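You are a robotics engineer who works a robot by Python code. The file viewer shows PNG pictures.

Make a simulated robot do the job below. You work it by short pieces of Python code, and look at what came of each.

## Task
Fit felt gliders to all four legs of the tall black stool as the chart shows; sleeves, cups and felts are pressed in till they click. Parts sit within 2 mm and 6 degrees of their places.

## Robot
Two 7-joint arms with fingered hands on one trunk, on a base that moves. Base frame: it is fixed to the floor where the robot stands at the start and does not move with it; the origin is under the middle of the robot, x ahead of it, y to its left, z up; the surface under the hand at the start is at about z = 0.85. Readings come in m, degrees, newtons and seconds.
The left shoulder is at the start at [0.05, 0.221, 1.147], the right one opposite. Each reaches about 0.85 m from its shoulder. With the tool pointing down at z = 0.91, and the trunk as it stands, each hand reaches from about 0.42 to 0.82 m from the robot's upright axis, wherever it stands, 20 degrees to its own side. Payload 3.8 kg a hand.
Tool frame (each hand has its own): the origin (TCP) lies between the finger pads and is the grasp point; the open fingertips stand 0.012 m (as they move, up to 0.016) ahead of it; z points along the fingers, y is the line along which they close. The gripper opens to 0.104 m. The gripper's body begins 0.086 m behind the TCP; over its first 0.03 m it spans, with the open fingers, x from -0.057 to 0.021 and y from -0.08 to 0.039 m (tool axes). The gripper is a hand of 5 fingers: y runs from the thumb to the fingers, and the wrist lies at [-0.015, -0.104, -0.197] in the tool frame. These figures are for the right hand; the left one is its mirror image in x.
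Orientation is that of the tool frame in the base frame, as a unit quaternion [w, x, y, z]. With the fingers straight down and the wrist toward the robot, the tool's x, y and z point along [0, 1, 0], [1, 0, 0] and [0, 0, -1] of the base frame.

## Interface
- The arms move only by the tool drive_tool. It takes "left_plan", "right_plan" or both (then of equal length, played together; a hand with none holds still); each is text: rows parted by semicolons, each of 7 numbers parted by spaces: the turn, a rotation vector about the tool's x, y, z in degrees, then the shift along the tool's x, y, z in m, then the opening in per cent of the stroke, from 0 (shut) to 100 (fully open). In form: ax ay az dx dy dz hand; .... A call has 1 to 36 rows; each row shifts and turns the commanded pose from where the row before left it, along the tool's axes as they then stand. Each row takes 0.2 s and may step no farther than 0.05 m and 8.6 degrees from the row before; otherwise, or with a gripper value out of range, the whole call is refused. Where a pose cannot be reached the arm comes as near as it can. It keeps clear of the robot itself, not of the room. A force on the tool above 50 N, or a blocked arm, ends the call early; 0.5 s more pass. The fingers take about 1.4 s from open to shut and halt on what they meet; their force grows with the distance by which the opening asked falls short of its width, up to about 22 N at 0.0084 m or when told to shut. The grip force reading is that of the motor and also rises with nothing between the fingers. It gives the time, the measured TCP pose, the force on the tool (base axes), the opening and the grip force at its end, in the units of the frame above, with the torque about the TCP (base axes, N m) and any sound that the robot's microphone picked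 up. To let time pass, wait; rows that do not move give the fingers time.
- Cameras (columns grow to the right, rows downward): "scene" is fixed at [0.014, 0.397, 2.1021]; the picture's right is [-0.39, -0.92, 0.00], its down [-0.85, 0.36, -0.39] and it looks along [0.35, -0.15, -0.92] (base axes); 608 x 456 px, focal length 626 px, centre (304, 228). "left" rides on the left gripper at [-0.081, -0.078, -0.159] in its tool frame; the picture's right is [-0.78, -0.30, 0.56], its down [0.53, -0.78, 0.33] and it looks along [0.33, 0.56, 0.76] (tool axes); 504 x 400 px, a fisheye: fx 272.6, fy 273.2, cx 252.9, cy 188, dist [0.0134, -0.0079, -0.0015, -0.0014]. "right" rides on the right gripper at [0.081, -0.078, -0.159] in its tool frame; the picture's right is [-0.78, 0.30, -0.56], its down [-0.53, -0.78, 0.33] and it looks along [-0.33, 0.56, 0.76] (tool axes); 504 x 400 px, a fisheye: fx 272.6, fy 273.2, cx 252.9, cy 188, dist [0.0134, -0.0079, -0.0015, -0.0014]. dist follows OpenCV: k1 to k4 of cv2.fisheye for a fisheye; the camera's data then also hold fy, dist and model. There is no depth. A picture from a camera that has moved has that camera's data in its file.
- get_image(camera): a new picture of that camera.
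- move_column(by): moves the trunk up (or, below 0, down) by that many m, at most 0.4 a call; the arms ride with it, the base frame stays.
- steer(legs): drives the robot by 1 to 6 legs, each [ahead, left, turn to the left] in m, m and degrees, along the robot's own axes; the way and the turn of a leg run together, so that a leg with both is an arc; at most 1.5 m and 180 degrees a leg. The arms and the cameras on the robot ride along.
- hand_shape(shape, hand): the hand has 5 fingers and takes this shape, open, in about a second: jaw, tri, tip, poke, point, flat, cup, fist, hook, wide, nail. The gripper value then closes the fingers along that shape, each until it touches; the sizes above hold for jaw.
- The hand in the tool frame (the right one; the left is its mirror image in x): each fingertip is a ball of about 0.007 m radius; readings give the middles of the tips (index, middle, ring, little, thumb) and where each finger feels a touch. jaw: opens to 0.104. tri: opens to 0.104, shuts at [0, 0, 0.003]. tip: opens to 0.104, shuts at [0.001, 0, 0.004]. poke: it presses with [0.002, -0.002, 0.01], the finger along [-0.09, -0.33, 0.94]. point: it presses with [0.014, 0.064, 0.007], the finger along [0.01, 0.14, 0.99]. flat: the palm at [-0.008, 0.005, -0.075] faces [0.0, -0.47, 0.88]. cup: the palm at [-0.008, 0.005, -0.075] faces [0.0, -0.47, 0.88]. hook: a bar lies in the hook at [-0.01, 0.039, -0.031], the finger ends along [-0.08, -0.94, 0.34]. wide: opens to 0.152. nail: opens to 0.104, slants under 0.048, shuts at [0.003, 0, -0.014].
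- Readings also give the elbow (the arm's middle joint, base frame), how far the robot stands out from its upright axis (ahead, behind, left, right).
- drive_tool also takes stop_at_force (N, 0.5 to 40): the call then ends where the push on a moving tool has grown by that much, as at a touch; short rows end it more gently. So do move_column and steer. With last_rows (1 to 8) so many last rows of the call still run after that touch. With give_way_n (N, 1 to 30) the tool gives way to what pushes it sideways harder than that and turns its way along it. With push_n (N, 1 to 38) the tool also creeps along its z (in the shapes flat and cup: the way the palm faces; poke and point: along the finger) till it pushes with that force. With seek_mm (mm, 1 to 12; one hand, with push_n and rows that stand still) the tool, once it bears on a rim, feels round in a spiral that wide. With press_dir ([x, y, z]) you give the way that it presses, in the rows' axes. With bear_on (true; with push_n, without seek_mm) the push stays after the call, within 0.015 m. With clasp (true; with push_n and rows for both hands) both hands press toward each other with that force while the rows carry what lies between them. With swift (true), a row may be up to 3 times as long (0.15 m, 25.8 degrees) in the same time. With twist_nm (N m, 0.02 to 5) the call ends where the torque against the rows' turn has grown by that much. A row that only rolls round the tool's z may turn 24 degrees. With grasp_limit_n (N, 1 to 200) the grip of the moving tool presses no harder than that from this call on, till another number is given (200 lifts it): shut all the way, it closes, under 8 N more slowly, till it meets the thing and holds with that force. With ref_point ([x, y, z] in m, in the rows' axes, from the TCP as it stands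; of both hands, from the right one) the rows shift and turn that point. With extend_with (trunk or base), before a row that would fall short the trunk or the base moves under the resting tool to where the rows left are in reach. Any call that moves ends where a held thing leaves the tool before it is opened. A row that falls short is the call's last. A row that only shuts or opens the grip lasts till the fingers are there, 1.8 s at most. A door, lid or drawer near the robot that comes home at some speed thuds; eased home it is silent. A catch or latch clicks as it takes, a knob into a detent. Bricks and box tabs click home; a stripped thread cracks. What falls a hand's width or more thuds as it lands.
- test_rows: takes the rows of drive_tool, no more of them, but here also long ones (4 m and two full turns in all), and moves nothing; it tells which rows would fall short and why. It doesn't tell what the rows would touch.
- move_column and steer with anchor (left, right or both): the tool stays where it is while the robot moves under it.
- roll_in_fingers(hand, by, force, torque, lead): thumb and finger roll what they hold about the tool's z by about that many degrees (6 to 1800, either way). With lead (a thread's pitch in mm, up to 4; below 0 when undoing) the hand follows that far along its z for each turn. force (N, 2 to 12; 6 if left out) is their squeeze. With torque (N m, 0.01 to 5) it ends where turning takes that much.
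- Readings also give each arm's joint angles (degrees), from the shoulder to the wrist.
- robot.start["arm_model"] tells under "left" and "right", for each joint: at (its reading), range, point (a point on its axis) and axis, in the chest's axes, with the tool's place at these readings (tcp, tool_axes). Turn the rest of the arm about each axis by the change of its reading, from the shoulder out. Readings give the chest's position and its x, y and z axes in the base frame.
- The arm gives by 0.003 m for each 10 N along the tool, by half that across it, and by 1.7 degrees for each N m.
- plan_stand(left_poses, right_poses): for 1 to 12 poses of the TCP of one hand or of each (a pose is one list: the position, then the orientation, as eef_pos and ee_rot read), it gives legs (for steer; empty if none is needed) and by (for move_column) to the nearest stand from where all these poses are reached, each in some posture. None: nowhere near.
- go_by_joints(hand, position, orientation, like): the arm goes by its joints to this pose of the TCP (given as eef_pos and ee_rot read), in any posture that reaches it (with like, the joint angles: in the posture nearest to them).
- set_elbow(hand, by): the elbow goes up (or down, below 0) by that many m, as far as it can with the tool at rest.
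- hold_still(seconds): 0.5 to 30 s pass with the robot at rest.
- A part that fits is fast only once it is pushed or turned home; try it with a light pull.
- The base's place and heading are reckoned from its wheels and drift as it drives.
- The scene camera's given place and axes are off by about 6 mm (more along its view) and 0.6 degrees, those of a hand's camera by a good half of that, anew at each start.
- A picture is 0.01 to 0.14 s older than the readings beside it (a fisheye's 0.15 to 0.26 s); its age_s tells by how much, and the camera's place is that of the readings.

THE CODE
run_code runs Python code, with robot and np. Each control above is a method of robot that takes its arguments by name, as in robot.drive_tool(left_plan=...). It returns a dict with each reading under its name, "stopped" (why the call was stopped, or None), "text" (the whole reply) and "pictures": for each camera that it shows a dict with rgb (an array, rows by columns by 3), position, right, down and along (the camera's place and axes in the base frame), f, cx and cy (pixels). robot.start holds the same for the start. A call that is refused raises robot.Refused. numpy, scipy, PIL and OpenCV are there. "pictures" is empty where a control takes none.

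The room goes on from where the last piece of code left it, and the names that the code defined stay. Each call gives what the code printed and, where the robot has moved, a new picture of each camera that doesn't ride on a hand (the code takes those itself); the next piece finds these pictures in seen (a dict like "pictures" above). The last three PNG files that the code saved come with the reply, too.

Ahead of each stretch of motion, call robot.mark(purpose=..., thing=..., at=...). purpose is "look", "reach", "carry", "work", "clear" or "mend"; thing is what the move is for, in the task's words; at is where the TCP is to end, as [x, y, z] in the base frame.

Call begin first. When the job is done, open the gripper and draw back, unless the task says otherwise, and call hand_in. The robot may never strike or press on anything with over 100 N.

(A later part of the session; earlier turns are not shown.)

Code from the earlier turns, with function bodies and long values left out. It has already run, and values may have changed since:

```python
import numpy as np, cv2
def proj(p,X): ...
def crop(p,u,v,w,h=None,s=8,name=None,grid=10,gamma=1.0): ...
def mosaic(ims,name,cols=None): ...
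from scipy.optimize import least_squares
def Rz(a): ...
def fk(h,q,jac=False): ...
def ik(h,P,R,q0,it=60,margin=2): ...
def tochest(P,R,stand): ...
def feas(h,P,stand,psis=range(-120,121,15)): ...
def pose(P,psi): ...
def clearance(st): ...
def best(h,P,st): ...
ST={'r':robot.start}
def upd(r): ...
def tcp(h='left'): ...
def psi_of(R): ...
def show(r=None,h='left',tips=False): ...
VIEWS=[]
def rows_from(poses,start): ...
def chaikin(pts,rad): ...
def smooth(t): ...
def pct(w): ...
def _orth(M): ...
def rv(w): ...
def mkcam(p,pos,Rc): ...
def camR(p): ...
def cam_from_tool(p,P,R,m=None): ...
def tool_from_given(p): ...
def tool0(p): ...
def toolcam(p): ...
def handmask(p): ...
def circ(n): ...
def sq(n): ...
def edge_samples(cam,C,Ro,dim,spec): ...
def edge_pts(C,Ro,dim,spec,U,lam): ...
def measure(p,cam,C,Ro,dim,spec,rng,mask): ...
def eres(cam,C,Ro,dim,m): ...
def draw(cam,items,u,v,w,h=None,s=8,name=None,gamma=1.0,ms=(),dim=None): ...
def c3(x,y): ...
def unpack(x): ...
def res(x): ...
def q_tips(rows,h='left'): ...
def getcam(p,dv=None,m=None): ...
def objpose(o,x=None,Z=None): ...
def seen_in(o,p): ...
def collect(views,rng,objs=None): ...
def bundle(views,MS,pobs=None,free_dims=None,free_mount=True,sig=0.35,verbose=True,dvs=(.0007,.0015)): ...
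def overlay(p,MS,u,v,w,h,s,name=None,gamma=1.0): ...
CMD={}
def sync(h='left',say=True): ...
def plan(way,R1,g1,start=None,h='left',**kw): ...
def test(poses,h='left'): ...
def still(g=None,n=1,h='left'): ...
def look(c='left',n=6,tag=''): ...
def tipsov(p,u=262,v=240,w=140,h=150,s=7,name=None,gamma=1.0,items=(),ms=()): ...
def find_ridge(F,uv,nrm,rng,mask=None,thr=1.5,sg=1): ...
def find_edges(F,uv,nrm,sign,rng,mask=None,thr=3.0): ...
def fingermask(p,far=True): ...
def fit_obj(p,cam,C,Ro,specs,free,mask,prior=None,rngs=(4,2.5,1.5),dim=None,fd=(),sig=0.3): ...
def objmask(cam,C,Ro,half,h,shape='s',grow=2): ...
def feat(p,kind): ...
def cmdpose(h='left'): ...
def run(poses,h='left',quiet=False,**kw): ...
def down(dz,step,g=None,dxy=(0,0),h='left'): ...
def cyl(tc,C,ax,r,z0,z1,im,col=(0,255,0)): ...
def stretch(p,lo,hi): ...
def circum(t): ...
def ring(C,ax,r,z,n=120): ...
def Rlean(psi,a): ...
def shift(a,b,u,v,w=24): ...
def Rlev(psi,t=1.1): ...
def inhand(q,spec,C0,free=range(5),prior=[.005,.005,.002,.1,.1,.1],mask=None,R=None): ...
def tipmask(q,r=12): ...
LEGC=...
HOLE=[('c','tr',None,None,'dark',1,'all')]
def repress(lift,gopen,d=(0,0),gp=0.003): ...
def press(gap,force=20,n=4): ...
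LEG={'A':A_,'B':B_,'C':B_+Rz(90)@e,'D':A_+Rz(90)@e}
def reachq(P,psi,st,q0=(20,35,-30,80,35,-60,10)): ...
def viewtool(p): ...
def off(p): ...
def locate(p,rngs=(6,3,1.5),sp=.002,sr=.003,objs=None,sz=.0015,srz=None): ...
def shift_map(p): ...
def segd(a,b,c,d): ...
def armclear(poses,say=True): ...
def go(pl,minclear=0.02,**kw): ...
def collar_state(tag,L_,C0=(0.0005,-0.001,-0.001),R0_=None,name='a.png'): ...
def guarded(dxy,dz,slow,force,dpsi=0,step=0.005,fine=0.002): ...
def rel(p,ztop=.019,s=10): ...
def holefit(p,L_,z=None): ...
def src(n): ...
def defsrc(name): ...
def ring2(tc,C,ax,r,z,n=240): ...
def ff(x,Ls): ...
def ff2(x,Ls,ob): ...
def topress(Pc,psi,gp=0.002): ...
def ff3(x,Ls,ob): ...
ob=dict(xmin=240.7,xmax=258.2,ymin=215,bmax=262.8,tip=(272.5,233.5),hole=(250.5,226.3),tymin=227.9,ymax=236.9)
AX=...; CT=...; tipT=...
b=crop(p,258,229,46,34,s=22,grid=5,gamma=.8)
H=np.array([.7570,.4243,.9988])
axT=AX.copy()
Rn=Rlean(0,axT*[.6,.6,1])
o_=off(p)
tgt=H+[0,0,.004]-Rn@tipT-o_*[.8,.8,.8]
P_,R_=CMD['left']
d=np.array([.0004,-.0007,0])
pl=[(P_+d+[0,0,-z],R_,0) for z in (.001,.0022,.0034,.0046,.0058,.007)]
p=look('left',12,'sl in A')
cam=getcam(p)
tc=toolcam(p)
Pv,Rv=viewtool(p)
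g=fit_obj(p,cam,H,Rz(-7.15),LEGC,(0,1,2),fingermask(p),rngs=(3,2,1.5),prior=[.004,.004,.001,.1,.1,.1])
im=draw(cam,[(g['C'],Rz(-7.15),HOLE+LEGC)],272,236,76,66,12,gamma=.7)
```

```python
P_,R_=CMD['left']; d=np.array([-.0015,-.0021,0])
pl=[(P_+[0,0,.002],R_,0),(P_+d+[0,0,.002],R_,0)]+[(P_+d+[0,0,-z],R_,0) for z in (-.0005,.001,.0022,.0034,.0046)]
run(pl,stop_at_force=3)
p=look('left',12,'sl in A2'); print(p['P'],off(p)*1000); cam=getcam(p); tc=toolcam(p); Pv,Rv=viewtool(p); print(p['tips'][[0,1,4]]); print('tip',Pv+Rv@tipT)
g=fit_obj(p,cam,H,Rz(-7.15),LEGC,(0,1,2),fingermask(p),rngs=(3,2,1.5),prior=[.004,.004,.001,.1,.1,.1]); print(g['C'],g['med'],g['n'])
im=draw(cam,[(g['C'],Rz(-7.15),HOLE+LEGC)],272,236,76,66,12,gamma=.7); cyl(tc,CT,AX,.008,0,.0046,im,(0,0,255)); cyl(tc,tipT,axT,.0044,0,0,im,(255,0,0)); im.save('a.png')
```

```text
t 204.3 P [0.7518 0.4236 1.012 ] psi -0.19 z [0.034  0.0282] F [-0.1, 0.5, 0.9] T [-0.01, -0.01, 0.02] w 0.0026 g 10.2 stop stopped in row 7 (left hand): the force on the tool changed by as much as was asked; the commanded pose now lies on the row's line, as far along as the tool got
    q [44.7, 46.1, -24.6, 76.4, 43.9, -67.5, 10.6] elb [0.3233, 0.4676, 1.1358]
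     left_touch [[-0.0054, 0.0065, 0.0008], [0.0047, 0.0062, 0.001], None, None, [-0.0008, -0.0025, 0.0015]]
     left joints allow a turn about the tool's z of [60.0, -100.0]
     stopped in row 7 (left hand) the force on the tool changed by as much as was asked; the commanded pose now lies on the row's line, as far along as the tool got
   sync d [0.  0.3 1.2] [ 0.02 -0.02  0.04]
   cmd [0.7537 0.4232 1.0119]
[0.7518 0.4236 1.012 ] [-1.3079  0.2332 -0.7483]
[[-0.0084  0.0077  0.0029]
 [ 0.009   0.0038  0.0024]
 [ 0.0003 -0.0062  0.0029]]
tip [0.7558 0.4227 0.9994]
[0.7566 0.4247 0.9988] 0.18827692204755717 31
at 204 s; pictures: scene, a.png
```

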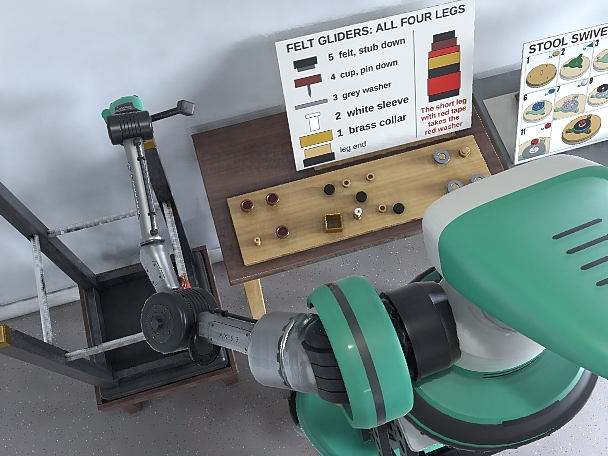

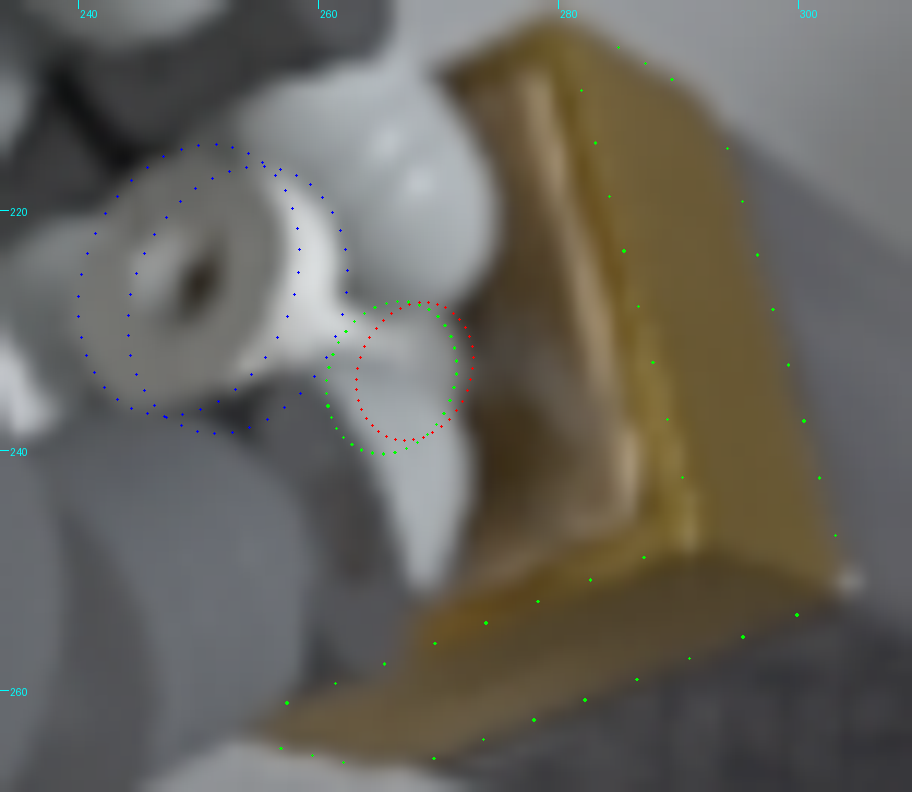

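```python
P_,R_=CMD['left']; P2=P_+[0,0,.0008]
run([(P2,R_,pct(0.007)),(P2,R_,pct(0.011)),(P2,R_,pct(0.011))])
p=look('left',12,'sl loose A'); print(p['P'],off(p)*1000); cam=getcam(p); print(p['tips'][[0,1,4]])
g=fit_obj(p,cam,H,Rz(-7.15),LEGC,(0,1,2),fingermask(p),rngs=(3,2,1.5),prior=[.004,.004,.001,.1,.1,.1]); print(g['C'],g['med'],g['n'])
im=draw(cam,[(g['C'],Rz(-7.15),HOLE)],268,236,76,66,12,gamma=.7); cyl(cam,g['C'],[0,0,1],.008,0.0066,.020,im,(255,0,0)); im.save('a.png')
```

```text
t 205.7 P [0.7519 0.4236 1.012 ] psi -0.19 z [0.034  0.0282] F [0.0, -0.1, 0.0] T [-0.03, 0.01, 0.01] w 0.0121 g 0.1 stop None
    q [44.7, 46.1, -24.6, 76.4, 43.9, -67.5, 10.6] elb [0.324, 0.4699, 1.1348]
     left_mean force [-0.15, 0.19, -0.2]
     left_touch [[-0.0041, 0.0121, -0.0011], [0.0047, 0.01, 0.0], None, None, None]
     right_mean force [0.45, -0.04, -0.45]
     left joints allow a turn about the tool's z of [60.0, -100.0]
[0.7519 0.4236 1.012 ] [-1.2424  0.2364 -1.5381]
[[-0.0083  0.0142  0.003 ]
 [ 0.0094  0.0085  0.0029]
 [ 0.0001 -0.0101  0.0016]]
[0.7566 0.4248 0.9989] 0.14578997550155054 30
at 206 s; pictures: scene, a.png
```

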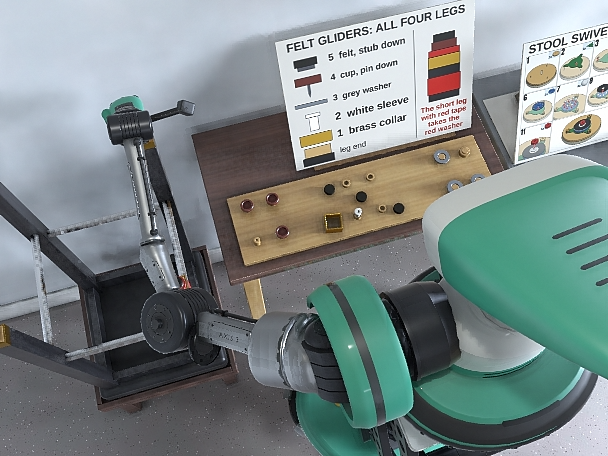

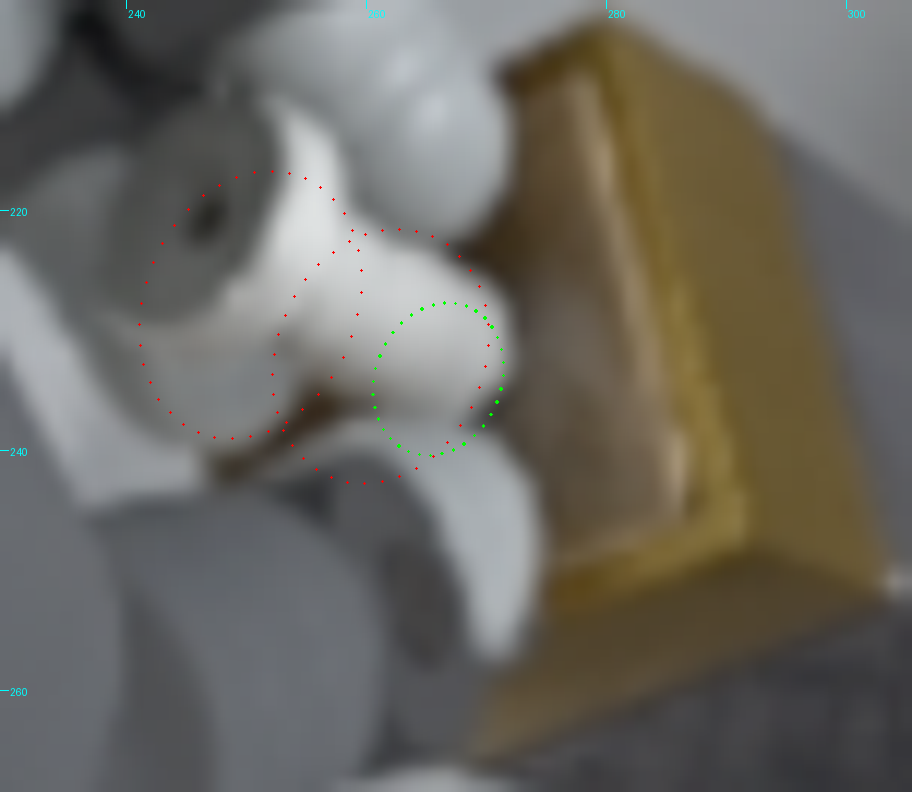

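```python
p=look('left',30,'sl lean A'); cam=getcam(p); tc=toolcam(p); Pv,Rv=viewtool(p); print(ST['r'].get('left_touch'),p['tips'][[0,1,4]])
b=crop(p,256,227,46,40,s=22,grid=5,gamma=.9); b2=crop(stretch(p,120,230),256,227,46,40,s=22,grid=5); mosaic([b,b2],'a.png',2)
print('hole in tool',Rv.T@(g['C']-Pv)*1000)
```

```text
[[-0.0041, 0.0121, -0.0011], [0.0047, 0.01, 0.0], None, None, None] [[-0.0083  0.0142  0.003 ]
 [ 0.0094  0.0085  0.0029]
 [ 0.0001 -0.0101  0.0016]]
hole in tool [ 1.062   3.778  12.4683]
at 206 s; pictures: none, as the robot has not moved
```

View a.png

```text
The path a.png is not an absolute path, it should start with `/`. Maybe you meant /a.png?
```

```python
import os; print(os.getcwd())
mosaic([b,b2],'c.png',2)
```

```text
/workdir/runs/start0
at 206 s; pictures: none, as the robot has not moved
```

View /workdir/runs/start0/c.png

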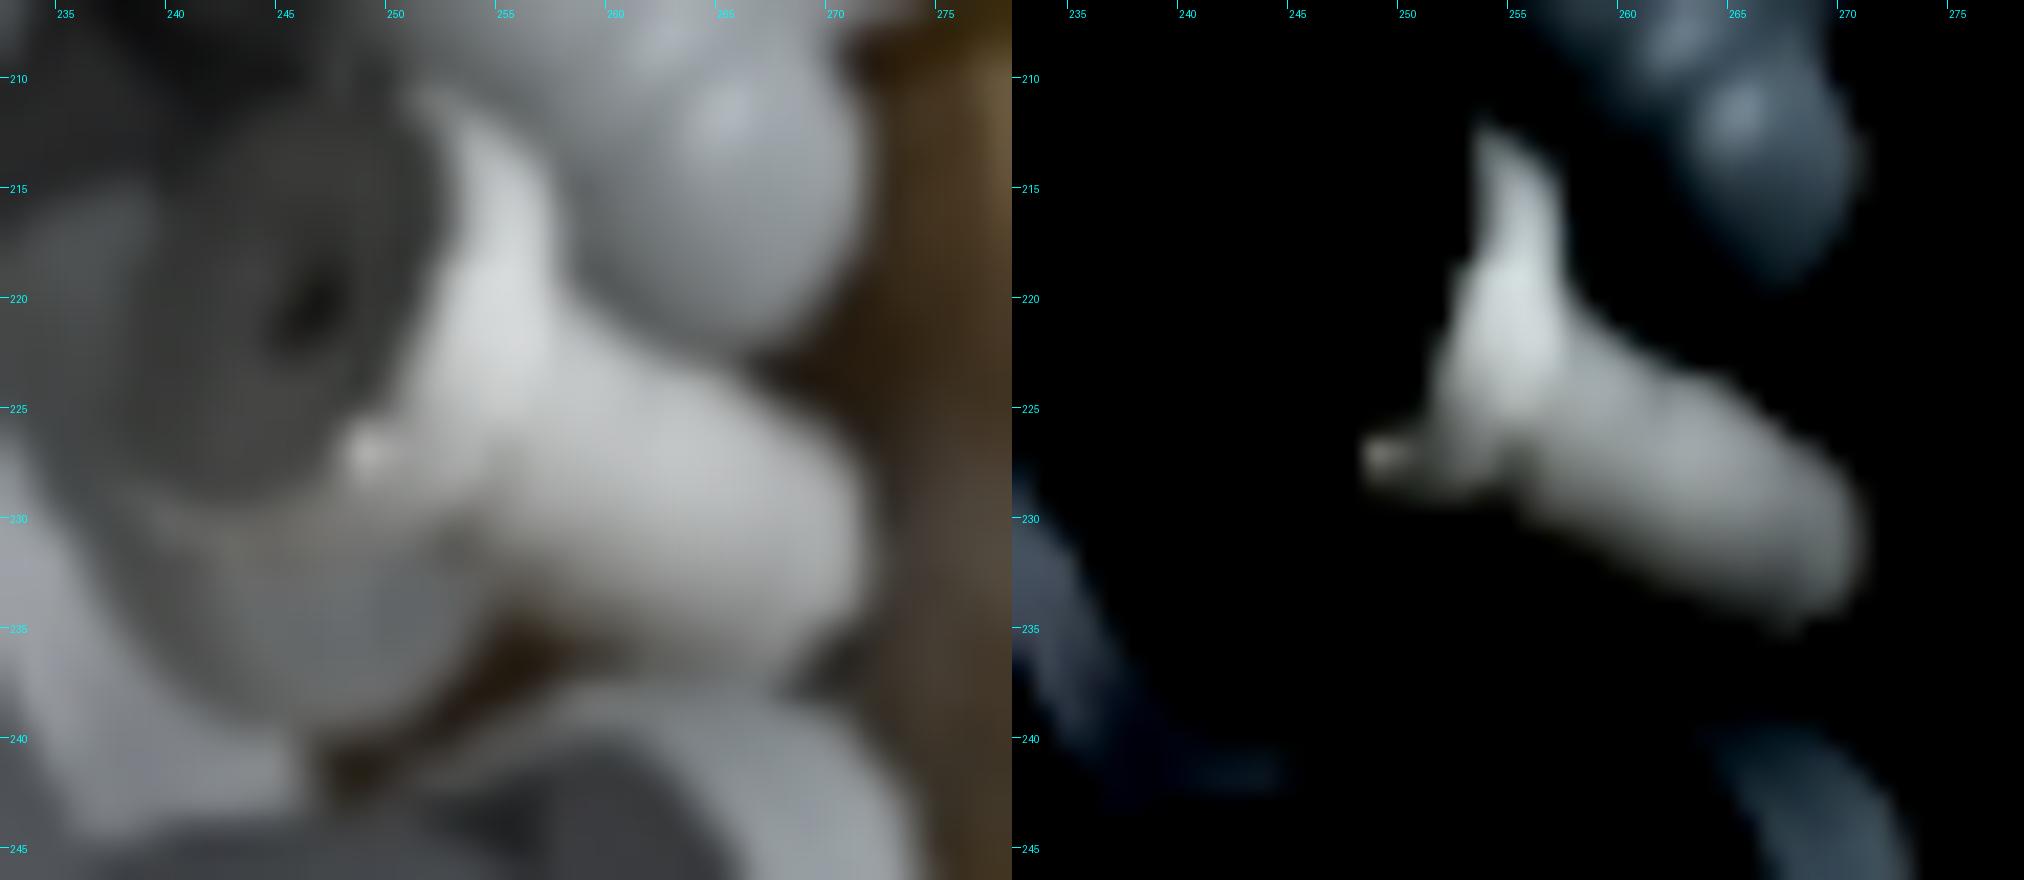

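```python
T1=np.array([-.0041,.0121,-.0011]); T2=np.array([.0047,.01,0])
def ff4(x,Ls):
    C=x[:3]/1000; ax=np.array([x[3],x[4],1.]); ax/=np.linalg.norm(ax)
    t=ring2(tc,C,ax,.0079,0); b=ring2(tc,C,ax,.0079,.0046); e=ring2(tc,C,ax,.0044,Ls); m=ring2(tc,C,ax,.0046,.012)
    dirn=e.mean(0)-m.mean(0); dirn/=np.linalg.norm(dirn); nn=np.array([-dirn[1],dirn[0]]); up=m[(m@nn).argmin()]; lo=m[(m@nn).argmax()]
    rad=lambda T:np.linalg.norm((T-C)-((T-C)@ax)*ax)*1000
    return np.r_[(t[:,0].min()-238.2)/.7,(t[:,0].max()-253.2)/.5,(t[:,1].min()-210.3)/.8,(t[:,1].max()-229.7)/.6,(b[:,0].max()-258)/.7,(e[:,0].max()-272.2)/.5,(proj(tc,C+ax*.002)-[246.7,220.4])/.6,((np.array([268,224.3])-up)@nn)/.5,((np.array([258,234.8])-lo)@nn)/.8,(rad(T1)-5.2)/1.2,(rad(T2)-5.2)/1.2]
for Ls in (.022,.023,.024):
    so=least_squares(ff4,[0,10,-8,0,-.3],args=(Ls,)); x=so.x; ax=np.array([x[3],x[4],1.]); ax/=np.linalg.norm(ax); tp=x[:3]/1000+ax*Ls
    print(Ls,x[:3].round(2),np.degrees(np.arctan(x[3:])).round(1),'tip',(tp*1000).round(2),'world',(Pv+Rv@tp).round(4),'axis w',(Rv@ax).round(2),'s',[round(((T-x[:3]/1000)@ax)*1000,1) for T in (T1,T2)],'cost',so.cost.round(2),so.fun.round(1))
    if Ls==.023: CT2,AX2=x[:3]/1000,ax
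b=crop(p,256,227,46,40,s=22,grid=5,gamma=.9); cyl(tc,CT2,AX2,.008,0,.0046,b); cyl(tc,CT2,AX2,.0044,.012,.023,b,(255,0,0)); cyl(cam,g['C'],[0,0,1],.0049,0,0,b,(0,0,255)); b.save('a.png')
```

```text
0.022 [  1.77  10.68 -10.08] [-10.3 -19.2] tip [-1.93  3.55 10.4 ] world [0.7563 0.4218 1.0008] axis w [-0.29 -0.14 -0.95] s [np.float64(8.9), np.float64(9.1)] cost 3.27 [-0.  -0.6 -1.2  0.2 -0.2 -0.3  1.4  0.5 -0.7  1.2  0.8  0. ]
0.023 [  1.75  10.61 -10.31] [ -8.5 -16.8] tip [-1.51  4.01 11.48] world [0.7568 0.4222 0.9998] axis w [-0.26 -0.11 -0.96] s [np.float64(9.1), np.float64(9.5)] cost 3.06 [-0.6 -0.3 -1.3  0.4 -0.2  0.1  1.   0.4 -0.7  1.2  0.8 -0.2]
0.024 [  1.72  10.53 -10.52] [ -6.9 -14.7] tip [-1.09  4.48 12.53] world [0.7573 0.4227 0.9988] axis w [-0.22 -0.09 -0.97] s [np.float64(9.3), np.float64(9.9)] cost 3.56 [-1.1  0.1 -1.4  0.5 -0.2  0.4  0.8  0.3 -0.7  1.2  0.8 -0.4]
at 206 s; pictures: a.png
```

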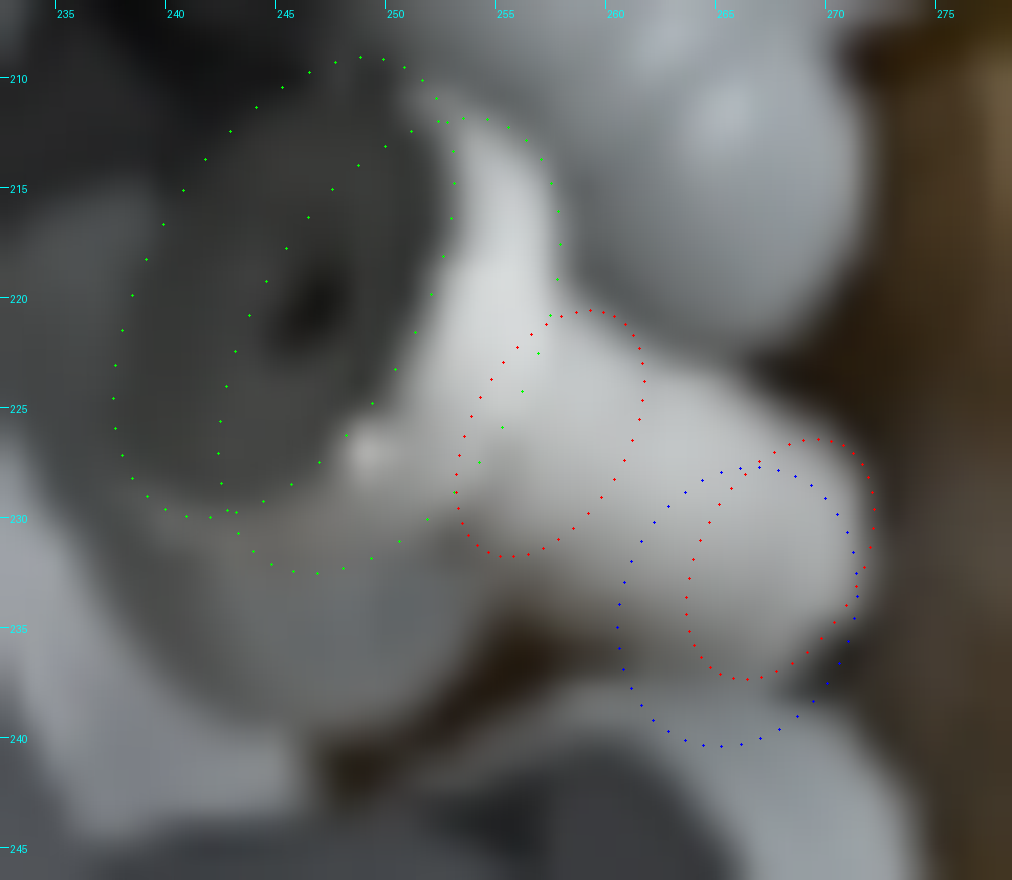

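```python
robot.mark(purpose='mend',thing='white sleeve',at=[0.7535,0.4255,1.0135])
P_,R_=CMD['left']; d=np.array([.0008,.0020,.0005])
run([(P_+d*.5,R_,pct(.006)),(P_+d,R_,0),(P_+d,R_,0)],grasp_limit_n=9)
p=look('left',24,'sl regrip A'); print(p['P'],off(p)*1000); cam=getcam(p); tc=toolcam(p); Pv,Rv=viewtool(p); print(p['tips'][[0,1,4]],circum(p['tips'][[0,1,4]]))
g=fit_obj(p,cam,H,Rz(-7.15),LEGC,(0,1,2),fingermask(p),rngs=(3,2,1.5),prior=[.004,.004,.001,.1,.1,.1]); print(g['C'],g['med'],g['n'],'hole in tool',Rv.T@(g['C']-Pv)*1000)
b=crop(p,258,229,46,40,s=22,grid=5,gamma=.9); cyl(tc,CT,AX,.008,0,.0046,b); cyl(tc,CT,AX,.0044,.023,.023,b,(255,0,0)); cyl(cam,g['C'],[0,0,1],.0049,0,0,b,(0,0,255)); b.save('a.png')
```

```text
t 206.9 P [0.7554 0.4255 1.0122] psi -0.19 z [0.034  0.0282] F [0.1, -0.5, -0.3] T [-0.02, 0.01, 0.01] w 0.0075 g 9.0 stop None
    q [45.0, 46.1, -24.6, 75.9, 44.0, -67.4, 10.1] elb [0.3204, 0.4698, 1.1354]
     left_touch [[-0.005, 0.0107, 0.0026], [0.0025, 0.0084, -0.004], None, None, [-0.0012, 0.0021, 0.0025]]
     left joints allow a turn about the tool's z of [60.0, -100.0]
[0.7554 0.4255 1.0122] [ 0.2008  0.4333 -1.8228]
[[-0.0084  0.0149  0.0037]
 [ 0.0099  0.004   0.0012]
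 [-0.0004 -0.0043  0.0015]] (array([-0.0008,  0.0068,  0.0021]), np.float64(0.011092894410595137))
[0.7575 0.4245 0.9989] 0.14706828255845428 32 hole in tool [-1.4283  2.3817 12.548 ]
at 207 s; pictures: scene, a.png
```

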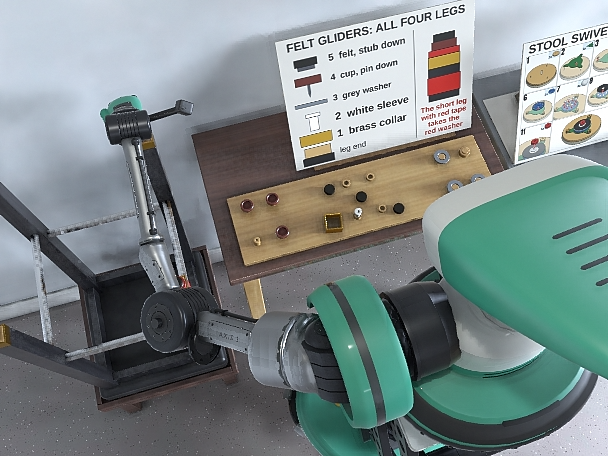

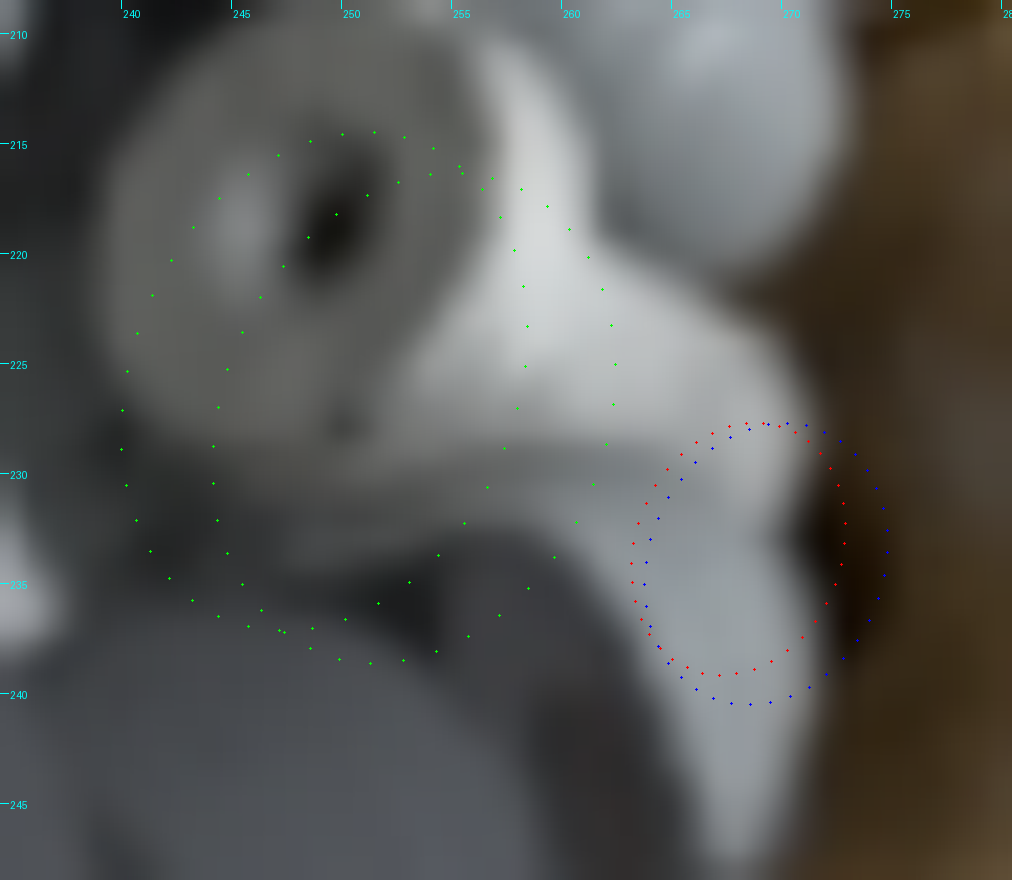

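```python
G,rg=circum(p['tips'][[0,1,4]])
def ff5(x,Ls,ob):
    C=x[:3]/1000; ax=np.array([x[3],x[4],1.]); ax/=np.linalg.norm(ax)
    t=ring2(tc,C,ax,.0079,0); b=ring2(tc,C,ax,.0079,.0046); e=ring2(tc,C,ax,.0043,Ls); s=(G-C)@ax; g=(C+s*ax-G)*1000
    F={'xmin':(t[:,0].min(),.7),'xmax':(t[:,0].max(),.5),'ymin':(t[:,1].min(),.6),'ymax':(t[:,1].max(),.7),'bmax':(b[:,0].max(),.7),'tipx':(e[:,0].max(),.5),'tipy':(e[e[:,0].argmax(),1],1.5),'tymin':(e[:,1].min(),.6),'tymax':(e[:,1].max(),.6)}
    return np.r_[[(F[k][0]-v)/F[k][1] for k,v in ob.items() if k in F],(proj(tc,C+ax*.002)-ob['hole'])/.6,g[:2]/.8]
def slfit(ob):
    for Ls in (.022,.024,.023):
        so=least_squares(ff5,[0,5,-10,0,0],args=(Ls,ob)); x=so.x; ax=np.array([x[3],x[4],1.]); ax/=np.linalg.norm(ax); tp=x[:3]/1000+ax*Ls
        print(Ls,x[:3].round(2),np.degrees(np.arctan(x[3:])).round(1),'tip',(tp*1000).round(2),'cost',so.cost.round(2),so.fun.round(1))
    return x[:3]/1000,ax,tp
CT,AX,tipT=slfit(dict(xmin=238.8,xmax=257.2,ymax=229.5,bmax=261.7,tipx=271.5,tipy=228.5,tymin=222.9,hole=(249.7,218.8)))
print('tip world',Pv+Rv@tipT,'axis',Rv@AX,'need',(g['C']-(Pv+Rv@tipT))*1000)
```

```text
0.022 [ -1.47   9.23 -11.95] [-1.5 -8. ] tip [-2.06  6.15  9.83] cost 2.4 [ 0.6  0.  -0.5 -0.7 -0.5 -0.7  0.5  0.2  0.8 -1.3  0.6]
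0.024 [ -1.91   8.71 -12.97] [ 0.6 -4.9] tip [-1.64  6.65 10.94] cost 1.88 [-0.2  0.5 -0.3 -0.7 -0.1 -0.6  0.5 -0.2  0.6 -1.1  0.8]
0.023 [ -1.69   8.97 -12.47] [-0.4 -6.4] tip [-1.85  6.39 10.39] cost 1.97 [ 0.2  0.3 -0.4 -0.7 -0.3 -0.7  0.5 -0.   0.7 -1.2  0.7]
tip world [0.7614 0.424  1.0012] axis [-0.0796  0.0208 -0.9966] need [-3.9382  0.487  -2.2762]
at 207 s; pictures: none, as the robot has not moved
```

```python
P_,R_=CMD['left']; d=np.array([-.0036,.0004,.0008])
run([(P_+d*[.5,.5,1.3],R_,0),(P_+d,R_,0),(P_+d,R_,0),(P_+d,R_,0)])
def slview(tag):
    global p,cam,tc,Pv,Rv,g,G
    p=look('left',24,tag); cam=getcam(p); tc=toolcam(p); Pv,Rv=viewtool(p); G,rg=circum(p['tips'][[0,1,4]]); print(off(p)*1000,Pv,p['tips'][[0,1,4]].tolist(),G*1000,rg)
    g=fit_obj(p,cam,H,Rz(ST.get('yaw',-7.15)),LEGC,(0,1,2),fingermask(p),rngs=(3,2,1.5),prior=[.004,.004,.001,.1,.1,.1]); print(g['C'],g['med'],g['n'],'hole in tool',Rv.T@(g['C']-Pv)*1000,'need',(g['C']-(Pv+Rv@tipT))*1000)
    b=crop(p,258,229,46,44,s=22,grid=5,gamma=.9); cyl(tc,CT,AX,.008,0,.0046,b); cyl(tc,CT,AX,.0044,.023,.023,b,(255,0,0)); cyl(cam,g['C'],[0,0,1],.0049,0,0,b,(0,0,255)); b.save('a.png')
slview('sl near A3')
```

```text
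t 207.8 P [0.7516 0.425  1.0139] psi -0.19 z [0.034  0.0282] F [-0.5, -0.1, -0.1] T [0.02, 0.01, 0.0] w 0.0063 g 9.2 stop None
    q [44.3, 46.7, -24.2, 77.0, 44.2, -67.7, 10.6] elb [0.3207, 0.471, 1.1376]
     left_mean force [0.1, -0.09, -0.09]
     left_touch [[-0.0052, 0.0104, 0.0026], [0.0032, 0.0065, -0.0024], None, None, [0.0002, 0.0016, 0.0011]]
     right_mean force [-0.14, -0.61, 0.18]
     left joints allow a turn about the tool's z of [60.0, -100.0]
[ 0.0055  0.1714 -0.7715] [0.7509 0.4257 1.0132] [[-0.0094, 0.013, 0.0029], [0.0087, 0.0028, 0.0022], [-0.0004, -0.0043, 0.0015]] [-1.2931  6.2264  2.2   ] 0.010564227869666116
[0.7574 0.4244 0.999 ] 0.10361701766989621 31 hole in tool [-1.7499  6.0405 14.4255] need [-0.2219  0.2132 -4.0418]
at 208 s; pictures: scene, a.png
```

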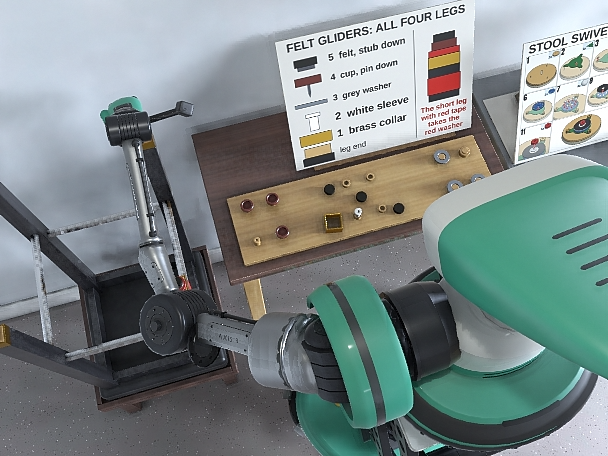

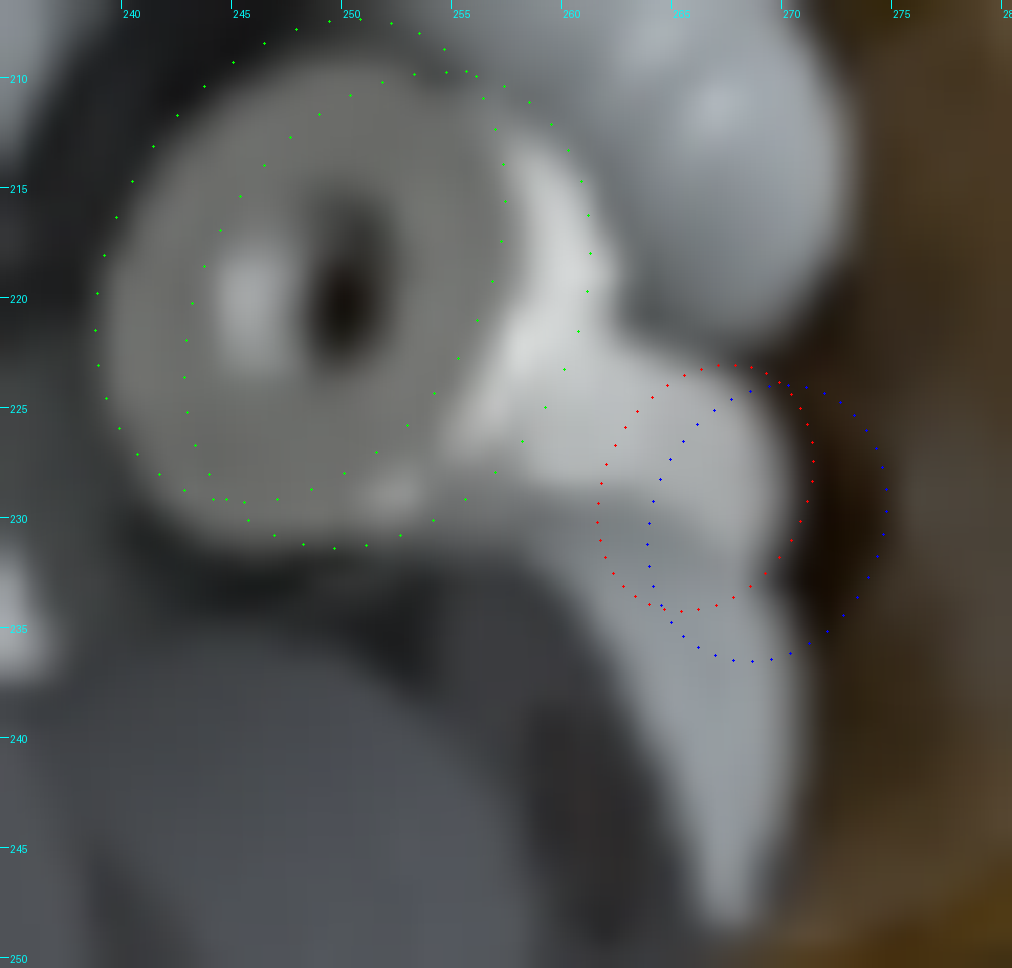

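```python
CT,AX,tipT=slfit(dict(xmin=239.2,xmax=258.2,ymin=209,ymax=231,bmax=262.5,tipx=270.7,tipy=229,tymin=223.3,hole=(250.2,220.3)))
print('tip world',Pv+Rv@tipT,'axis',Rv@AX,'need',(g['C']-(Pv+Rv@tipT))*1000)
mk=np.ones((400,504),np.uint8); mk[215:245,273:282]=0
h=fit_obj(p,cam,g['C'],np.eye(3),HOLE,(0,1),mk,rngs=(2,1.5),prior=[.001,.001,.001,.1,.1,.1]); print(h['C'],h['med'],h['n'])
crop(stretch(p,5,80),270,230,20,22,s=40,grid=5,name='a.png')
```

```text
0.022 [ -1.94   7.53 -12.71] [ 0.9 -4.2] tip [-1.6   5.91  9.23] cost 0.97 [ 0.2  0.2 -0.2 -0.2 -0.7 -0.2 -0.6  0.4  0.2  0.6 -0.5  0.3]
0.024 [ -2.33   7.   -13.64] [ 2.8 -1.4] tip [-1.17  6.41 10.33] cost 1.27 [-0.5  0.7 -0.5  0.  -0.7  0.2 -0.5  0.4 -0.2  0.5 -0.3  0.5]
0.023 [ -2.14   7.26 -13.18] [ 1.9 -2.8] tip [-1.38  6.15  9.78] cost 1.0 [-0.1  0.5 -0.4 -0.1 -0.7  0.1 -0.6  0.4 -0.   0.5 -0.4  0.4]
tip world [0.7573 0.4246 1.0036] axis [-0.0162  0.0614 -0.998 ] need [ 0.0404 -0.2323 -4.656 ]
[0.7573 0.4242 0.999 ] 0.1879253967791963 11
at 208 s; pictures: a.png
```

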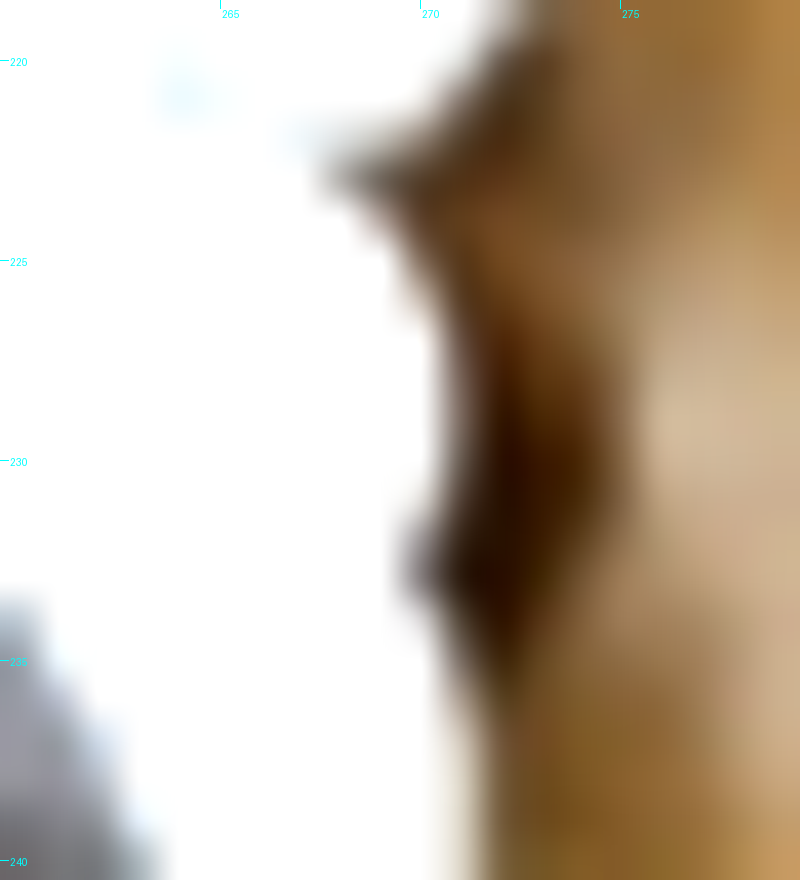

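```python
robot.mark(purpose='work',thing='white sleeve',at=[0.7516,0.425,1.011])
P_,R_=CMD['left']; d=np.array([.0002,-.0002,0])
run([(P_+d+[0,0,-.0012],R_,0),(P_+d+[0,0,-.0024],R_,0),(P_+d+[0,0,-.0034],R_,0),(P_+d+[0,0,-.0034],R_,0),(P_+d+[0,0,-.0034],R_,pct(.0105)),(P_+d+[0,0,-.0034],R_,pct(.0105))])
slview('sl cage A3')
```

```text
t 209.9 P [0.7508 0.4254 1.0128] psi -0.19 z [0.034  0.0282] F [-0.4, -0.2, 1.1] T [0.01, 0.01, 0.01] w 0.0103 g 0.1 stop None
    q [44.1, 46.6, -24.3, 76.9, 44.2, -67.4, 10.6] elb [0.3214, 0.4709, 1.1342]
     left_mean force [0.12, -0.11, 0.75]
     left_touch [[-0.0042, 0.0113, 0.0016], [0.0019, 0.0067, 0.0002], None, None, [-0.0038, -0.0089, 0.0108]]
     right_mean force [-0.16, 0.3, -0.14]
     left joints allow a turn about the tool's z of [60.0, -100.0]
[-0.4146  0.1227  1.5461] [0.7506 0.4255 1.0121] [[-0.0096, 0.0154, 0.0035], [0.0088, 0.0054, 0.0012], [0.0004, -0.0061, 0.0011]] [-3.1613  5.3191  1.9333] 0.011961606139973711
[0.7576 0.4249 0.9991] 0.14113859284952804 29 hole in tool [-0.9457  6.5718 13.2552] need [ 0.5354  0.5371 -3.4466]
at 210 s; pictures: scene, a.png
```

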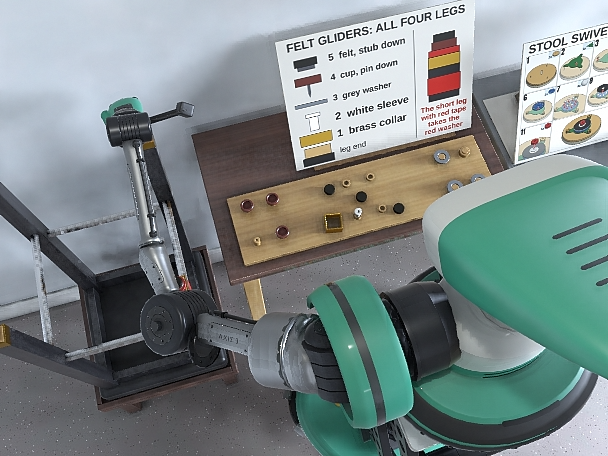

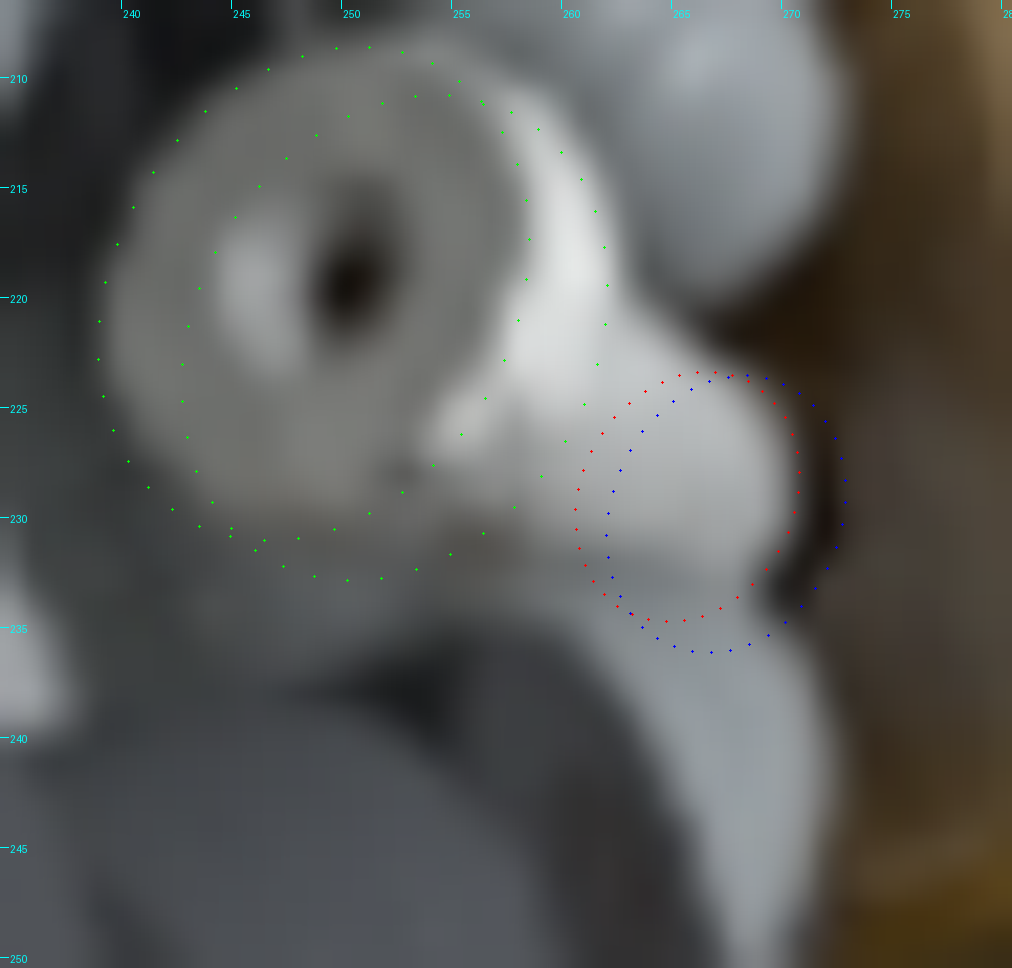

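```python
P_,R_=CMD['left']; d=np.array([-.0002,-.0003,0])
run([(P_+d,R_,pct(.0138)),(P_+d,R_,pct(.0138)),(P_+d,R_,pct(.0138))])
slview('sl cage A4')
```

```text
t 210.8 P [0.7509 0.4255 1.0125] psi -0.19 z [0.034  0.0282] F [-0.6, -0.8, 0.2] T [-0.02, -0.01, 0.03] w 0.0144 g 0.1 stop None
    q [44.1, 46.6, -24.3, 76.9, 44.2, -67.4, 10.6] elb [0.3214, 0.4709, 1.1342]
     left_mean force [-0.1, 0.1, 0.19]
     left_touch [[-0.0077, 0.0145, 0.0065], [0.0017, 0.0096, 0.0008], None, None, None]
     right_mean force [0.02, 0.04, -0.11]
     left joints allow a turn about the tool's z of [60.0, -100.0]
[-0.0643  0.5072  1.3145] [0.7508 0.4256 1.0119] [[-0.0078, 0.0181, 0.0023], [0.0074, 0.0078, 0.0023], [0.0003, -0.0081, 0.0011]] [-6.0741  4.2815  1.9   ] 0.013925874107851295
[0.7579 0.425  0.9991] 0.13346603793645961 29 hole in tool [-0.9278  6.6557 12.994 ] need [ 0.612   0.547  -3.1823]
at 211 s; pictures: scene, a.png
```

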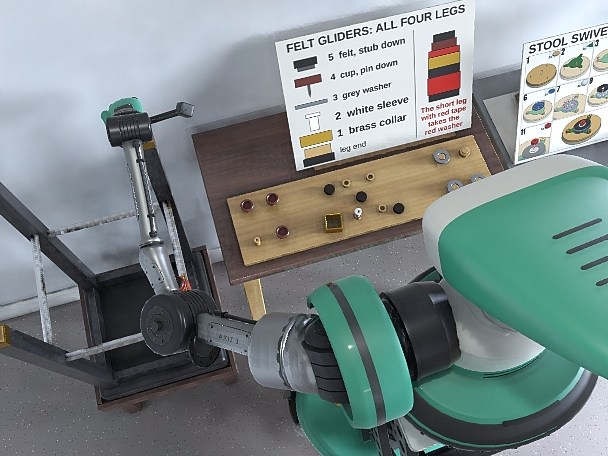

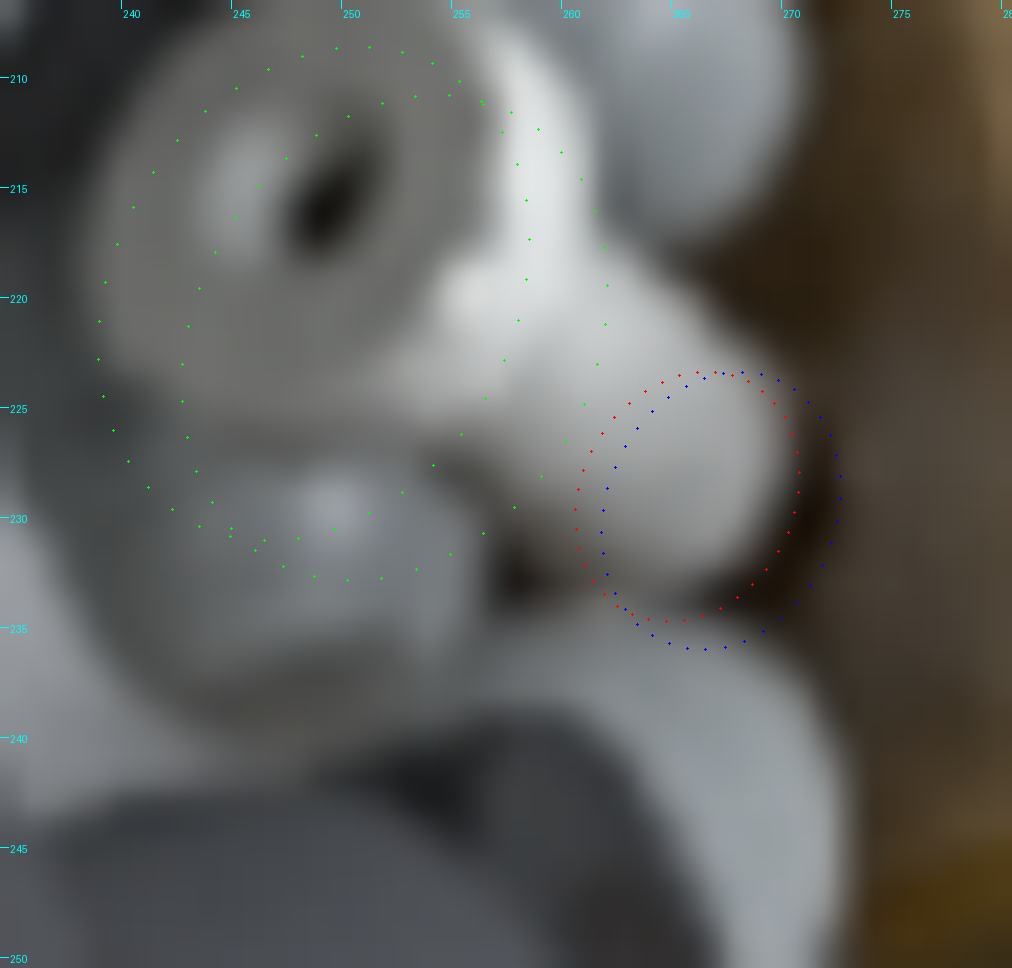

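```python
s=look('scene',8,'chart'); a=crop(s,313,120,50,50,s=16)
q=[v for v in VIEWS if v['tag']=='over sl1'][0]; b=crop(q,140,140,60,60,s=13)
q=[v for v in VIEWS if v['tag']=='sl over C b'][0]; c=crop(q,270,234,36,36,s=22)
p=look('left',30,'sl cage A4b'); d=crop(p,258,224,44,44,s=18,gamma=.7)
mosaic([a,b,c,d],'a.png',2)
```

```text
at 211 s; pictures: a.png
```

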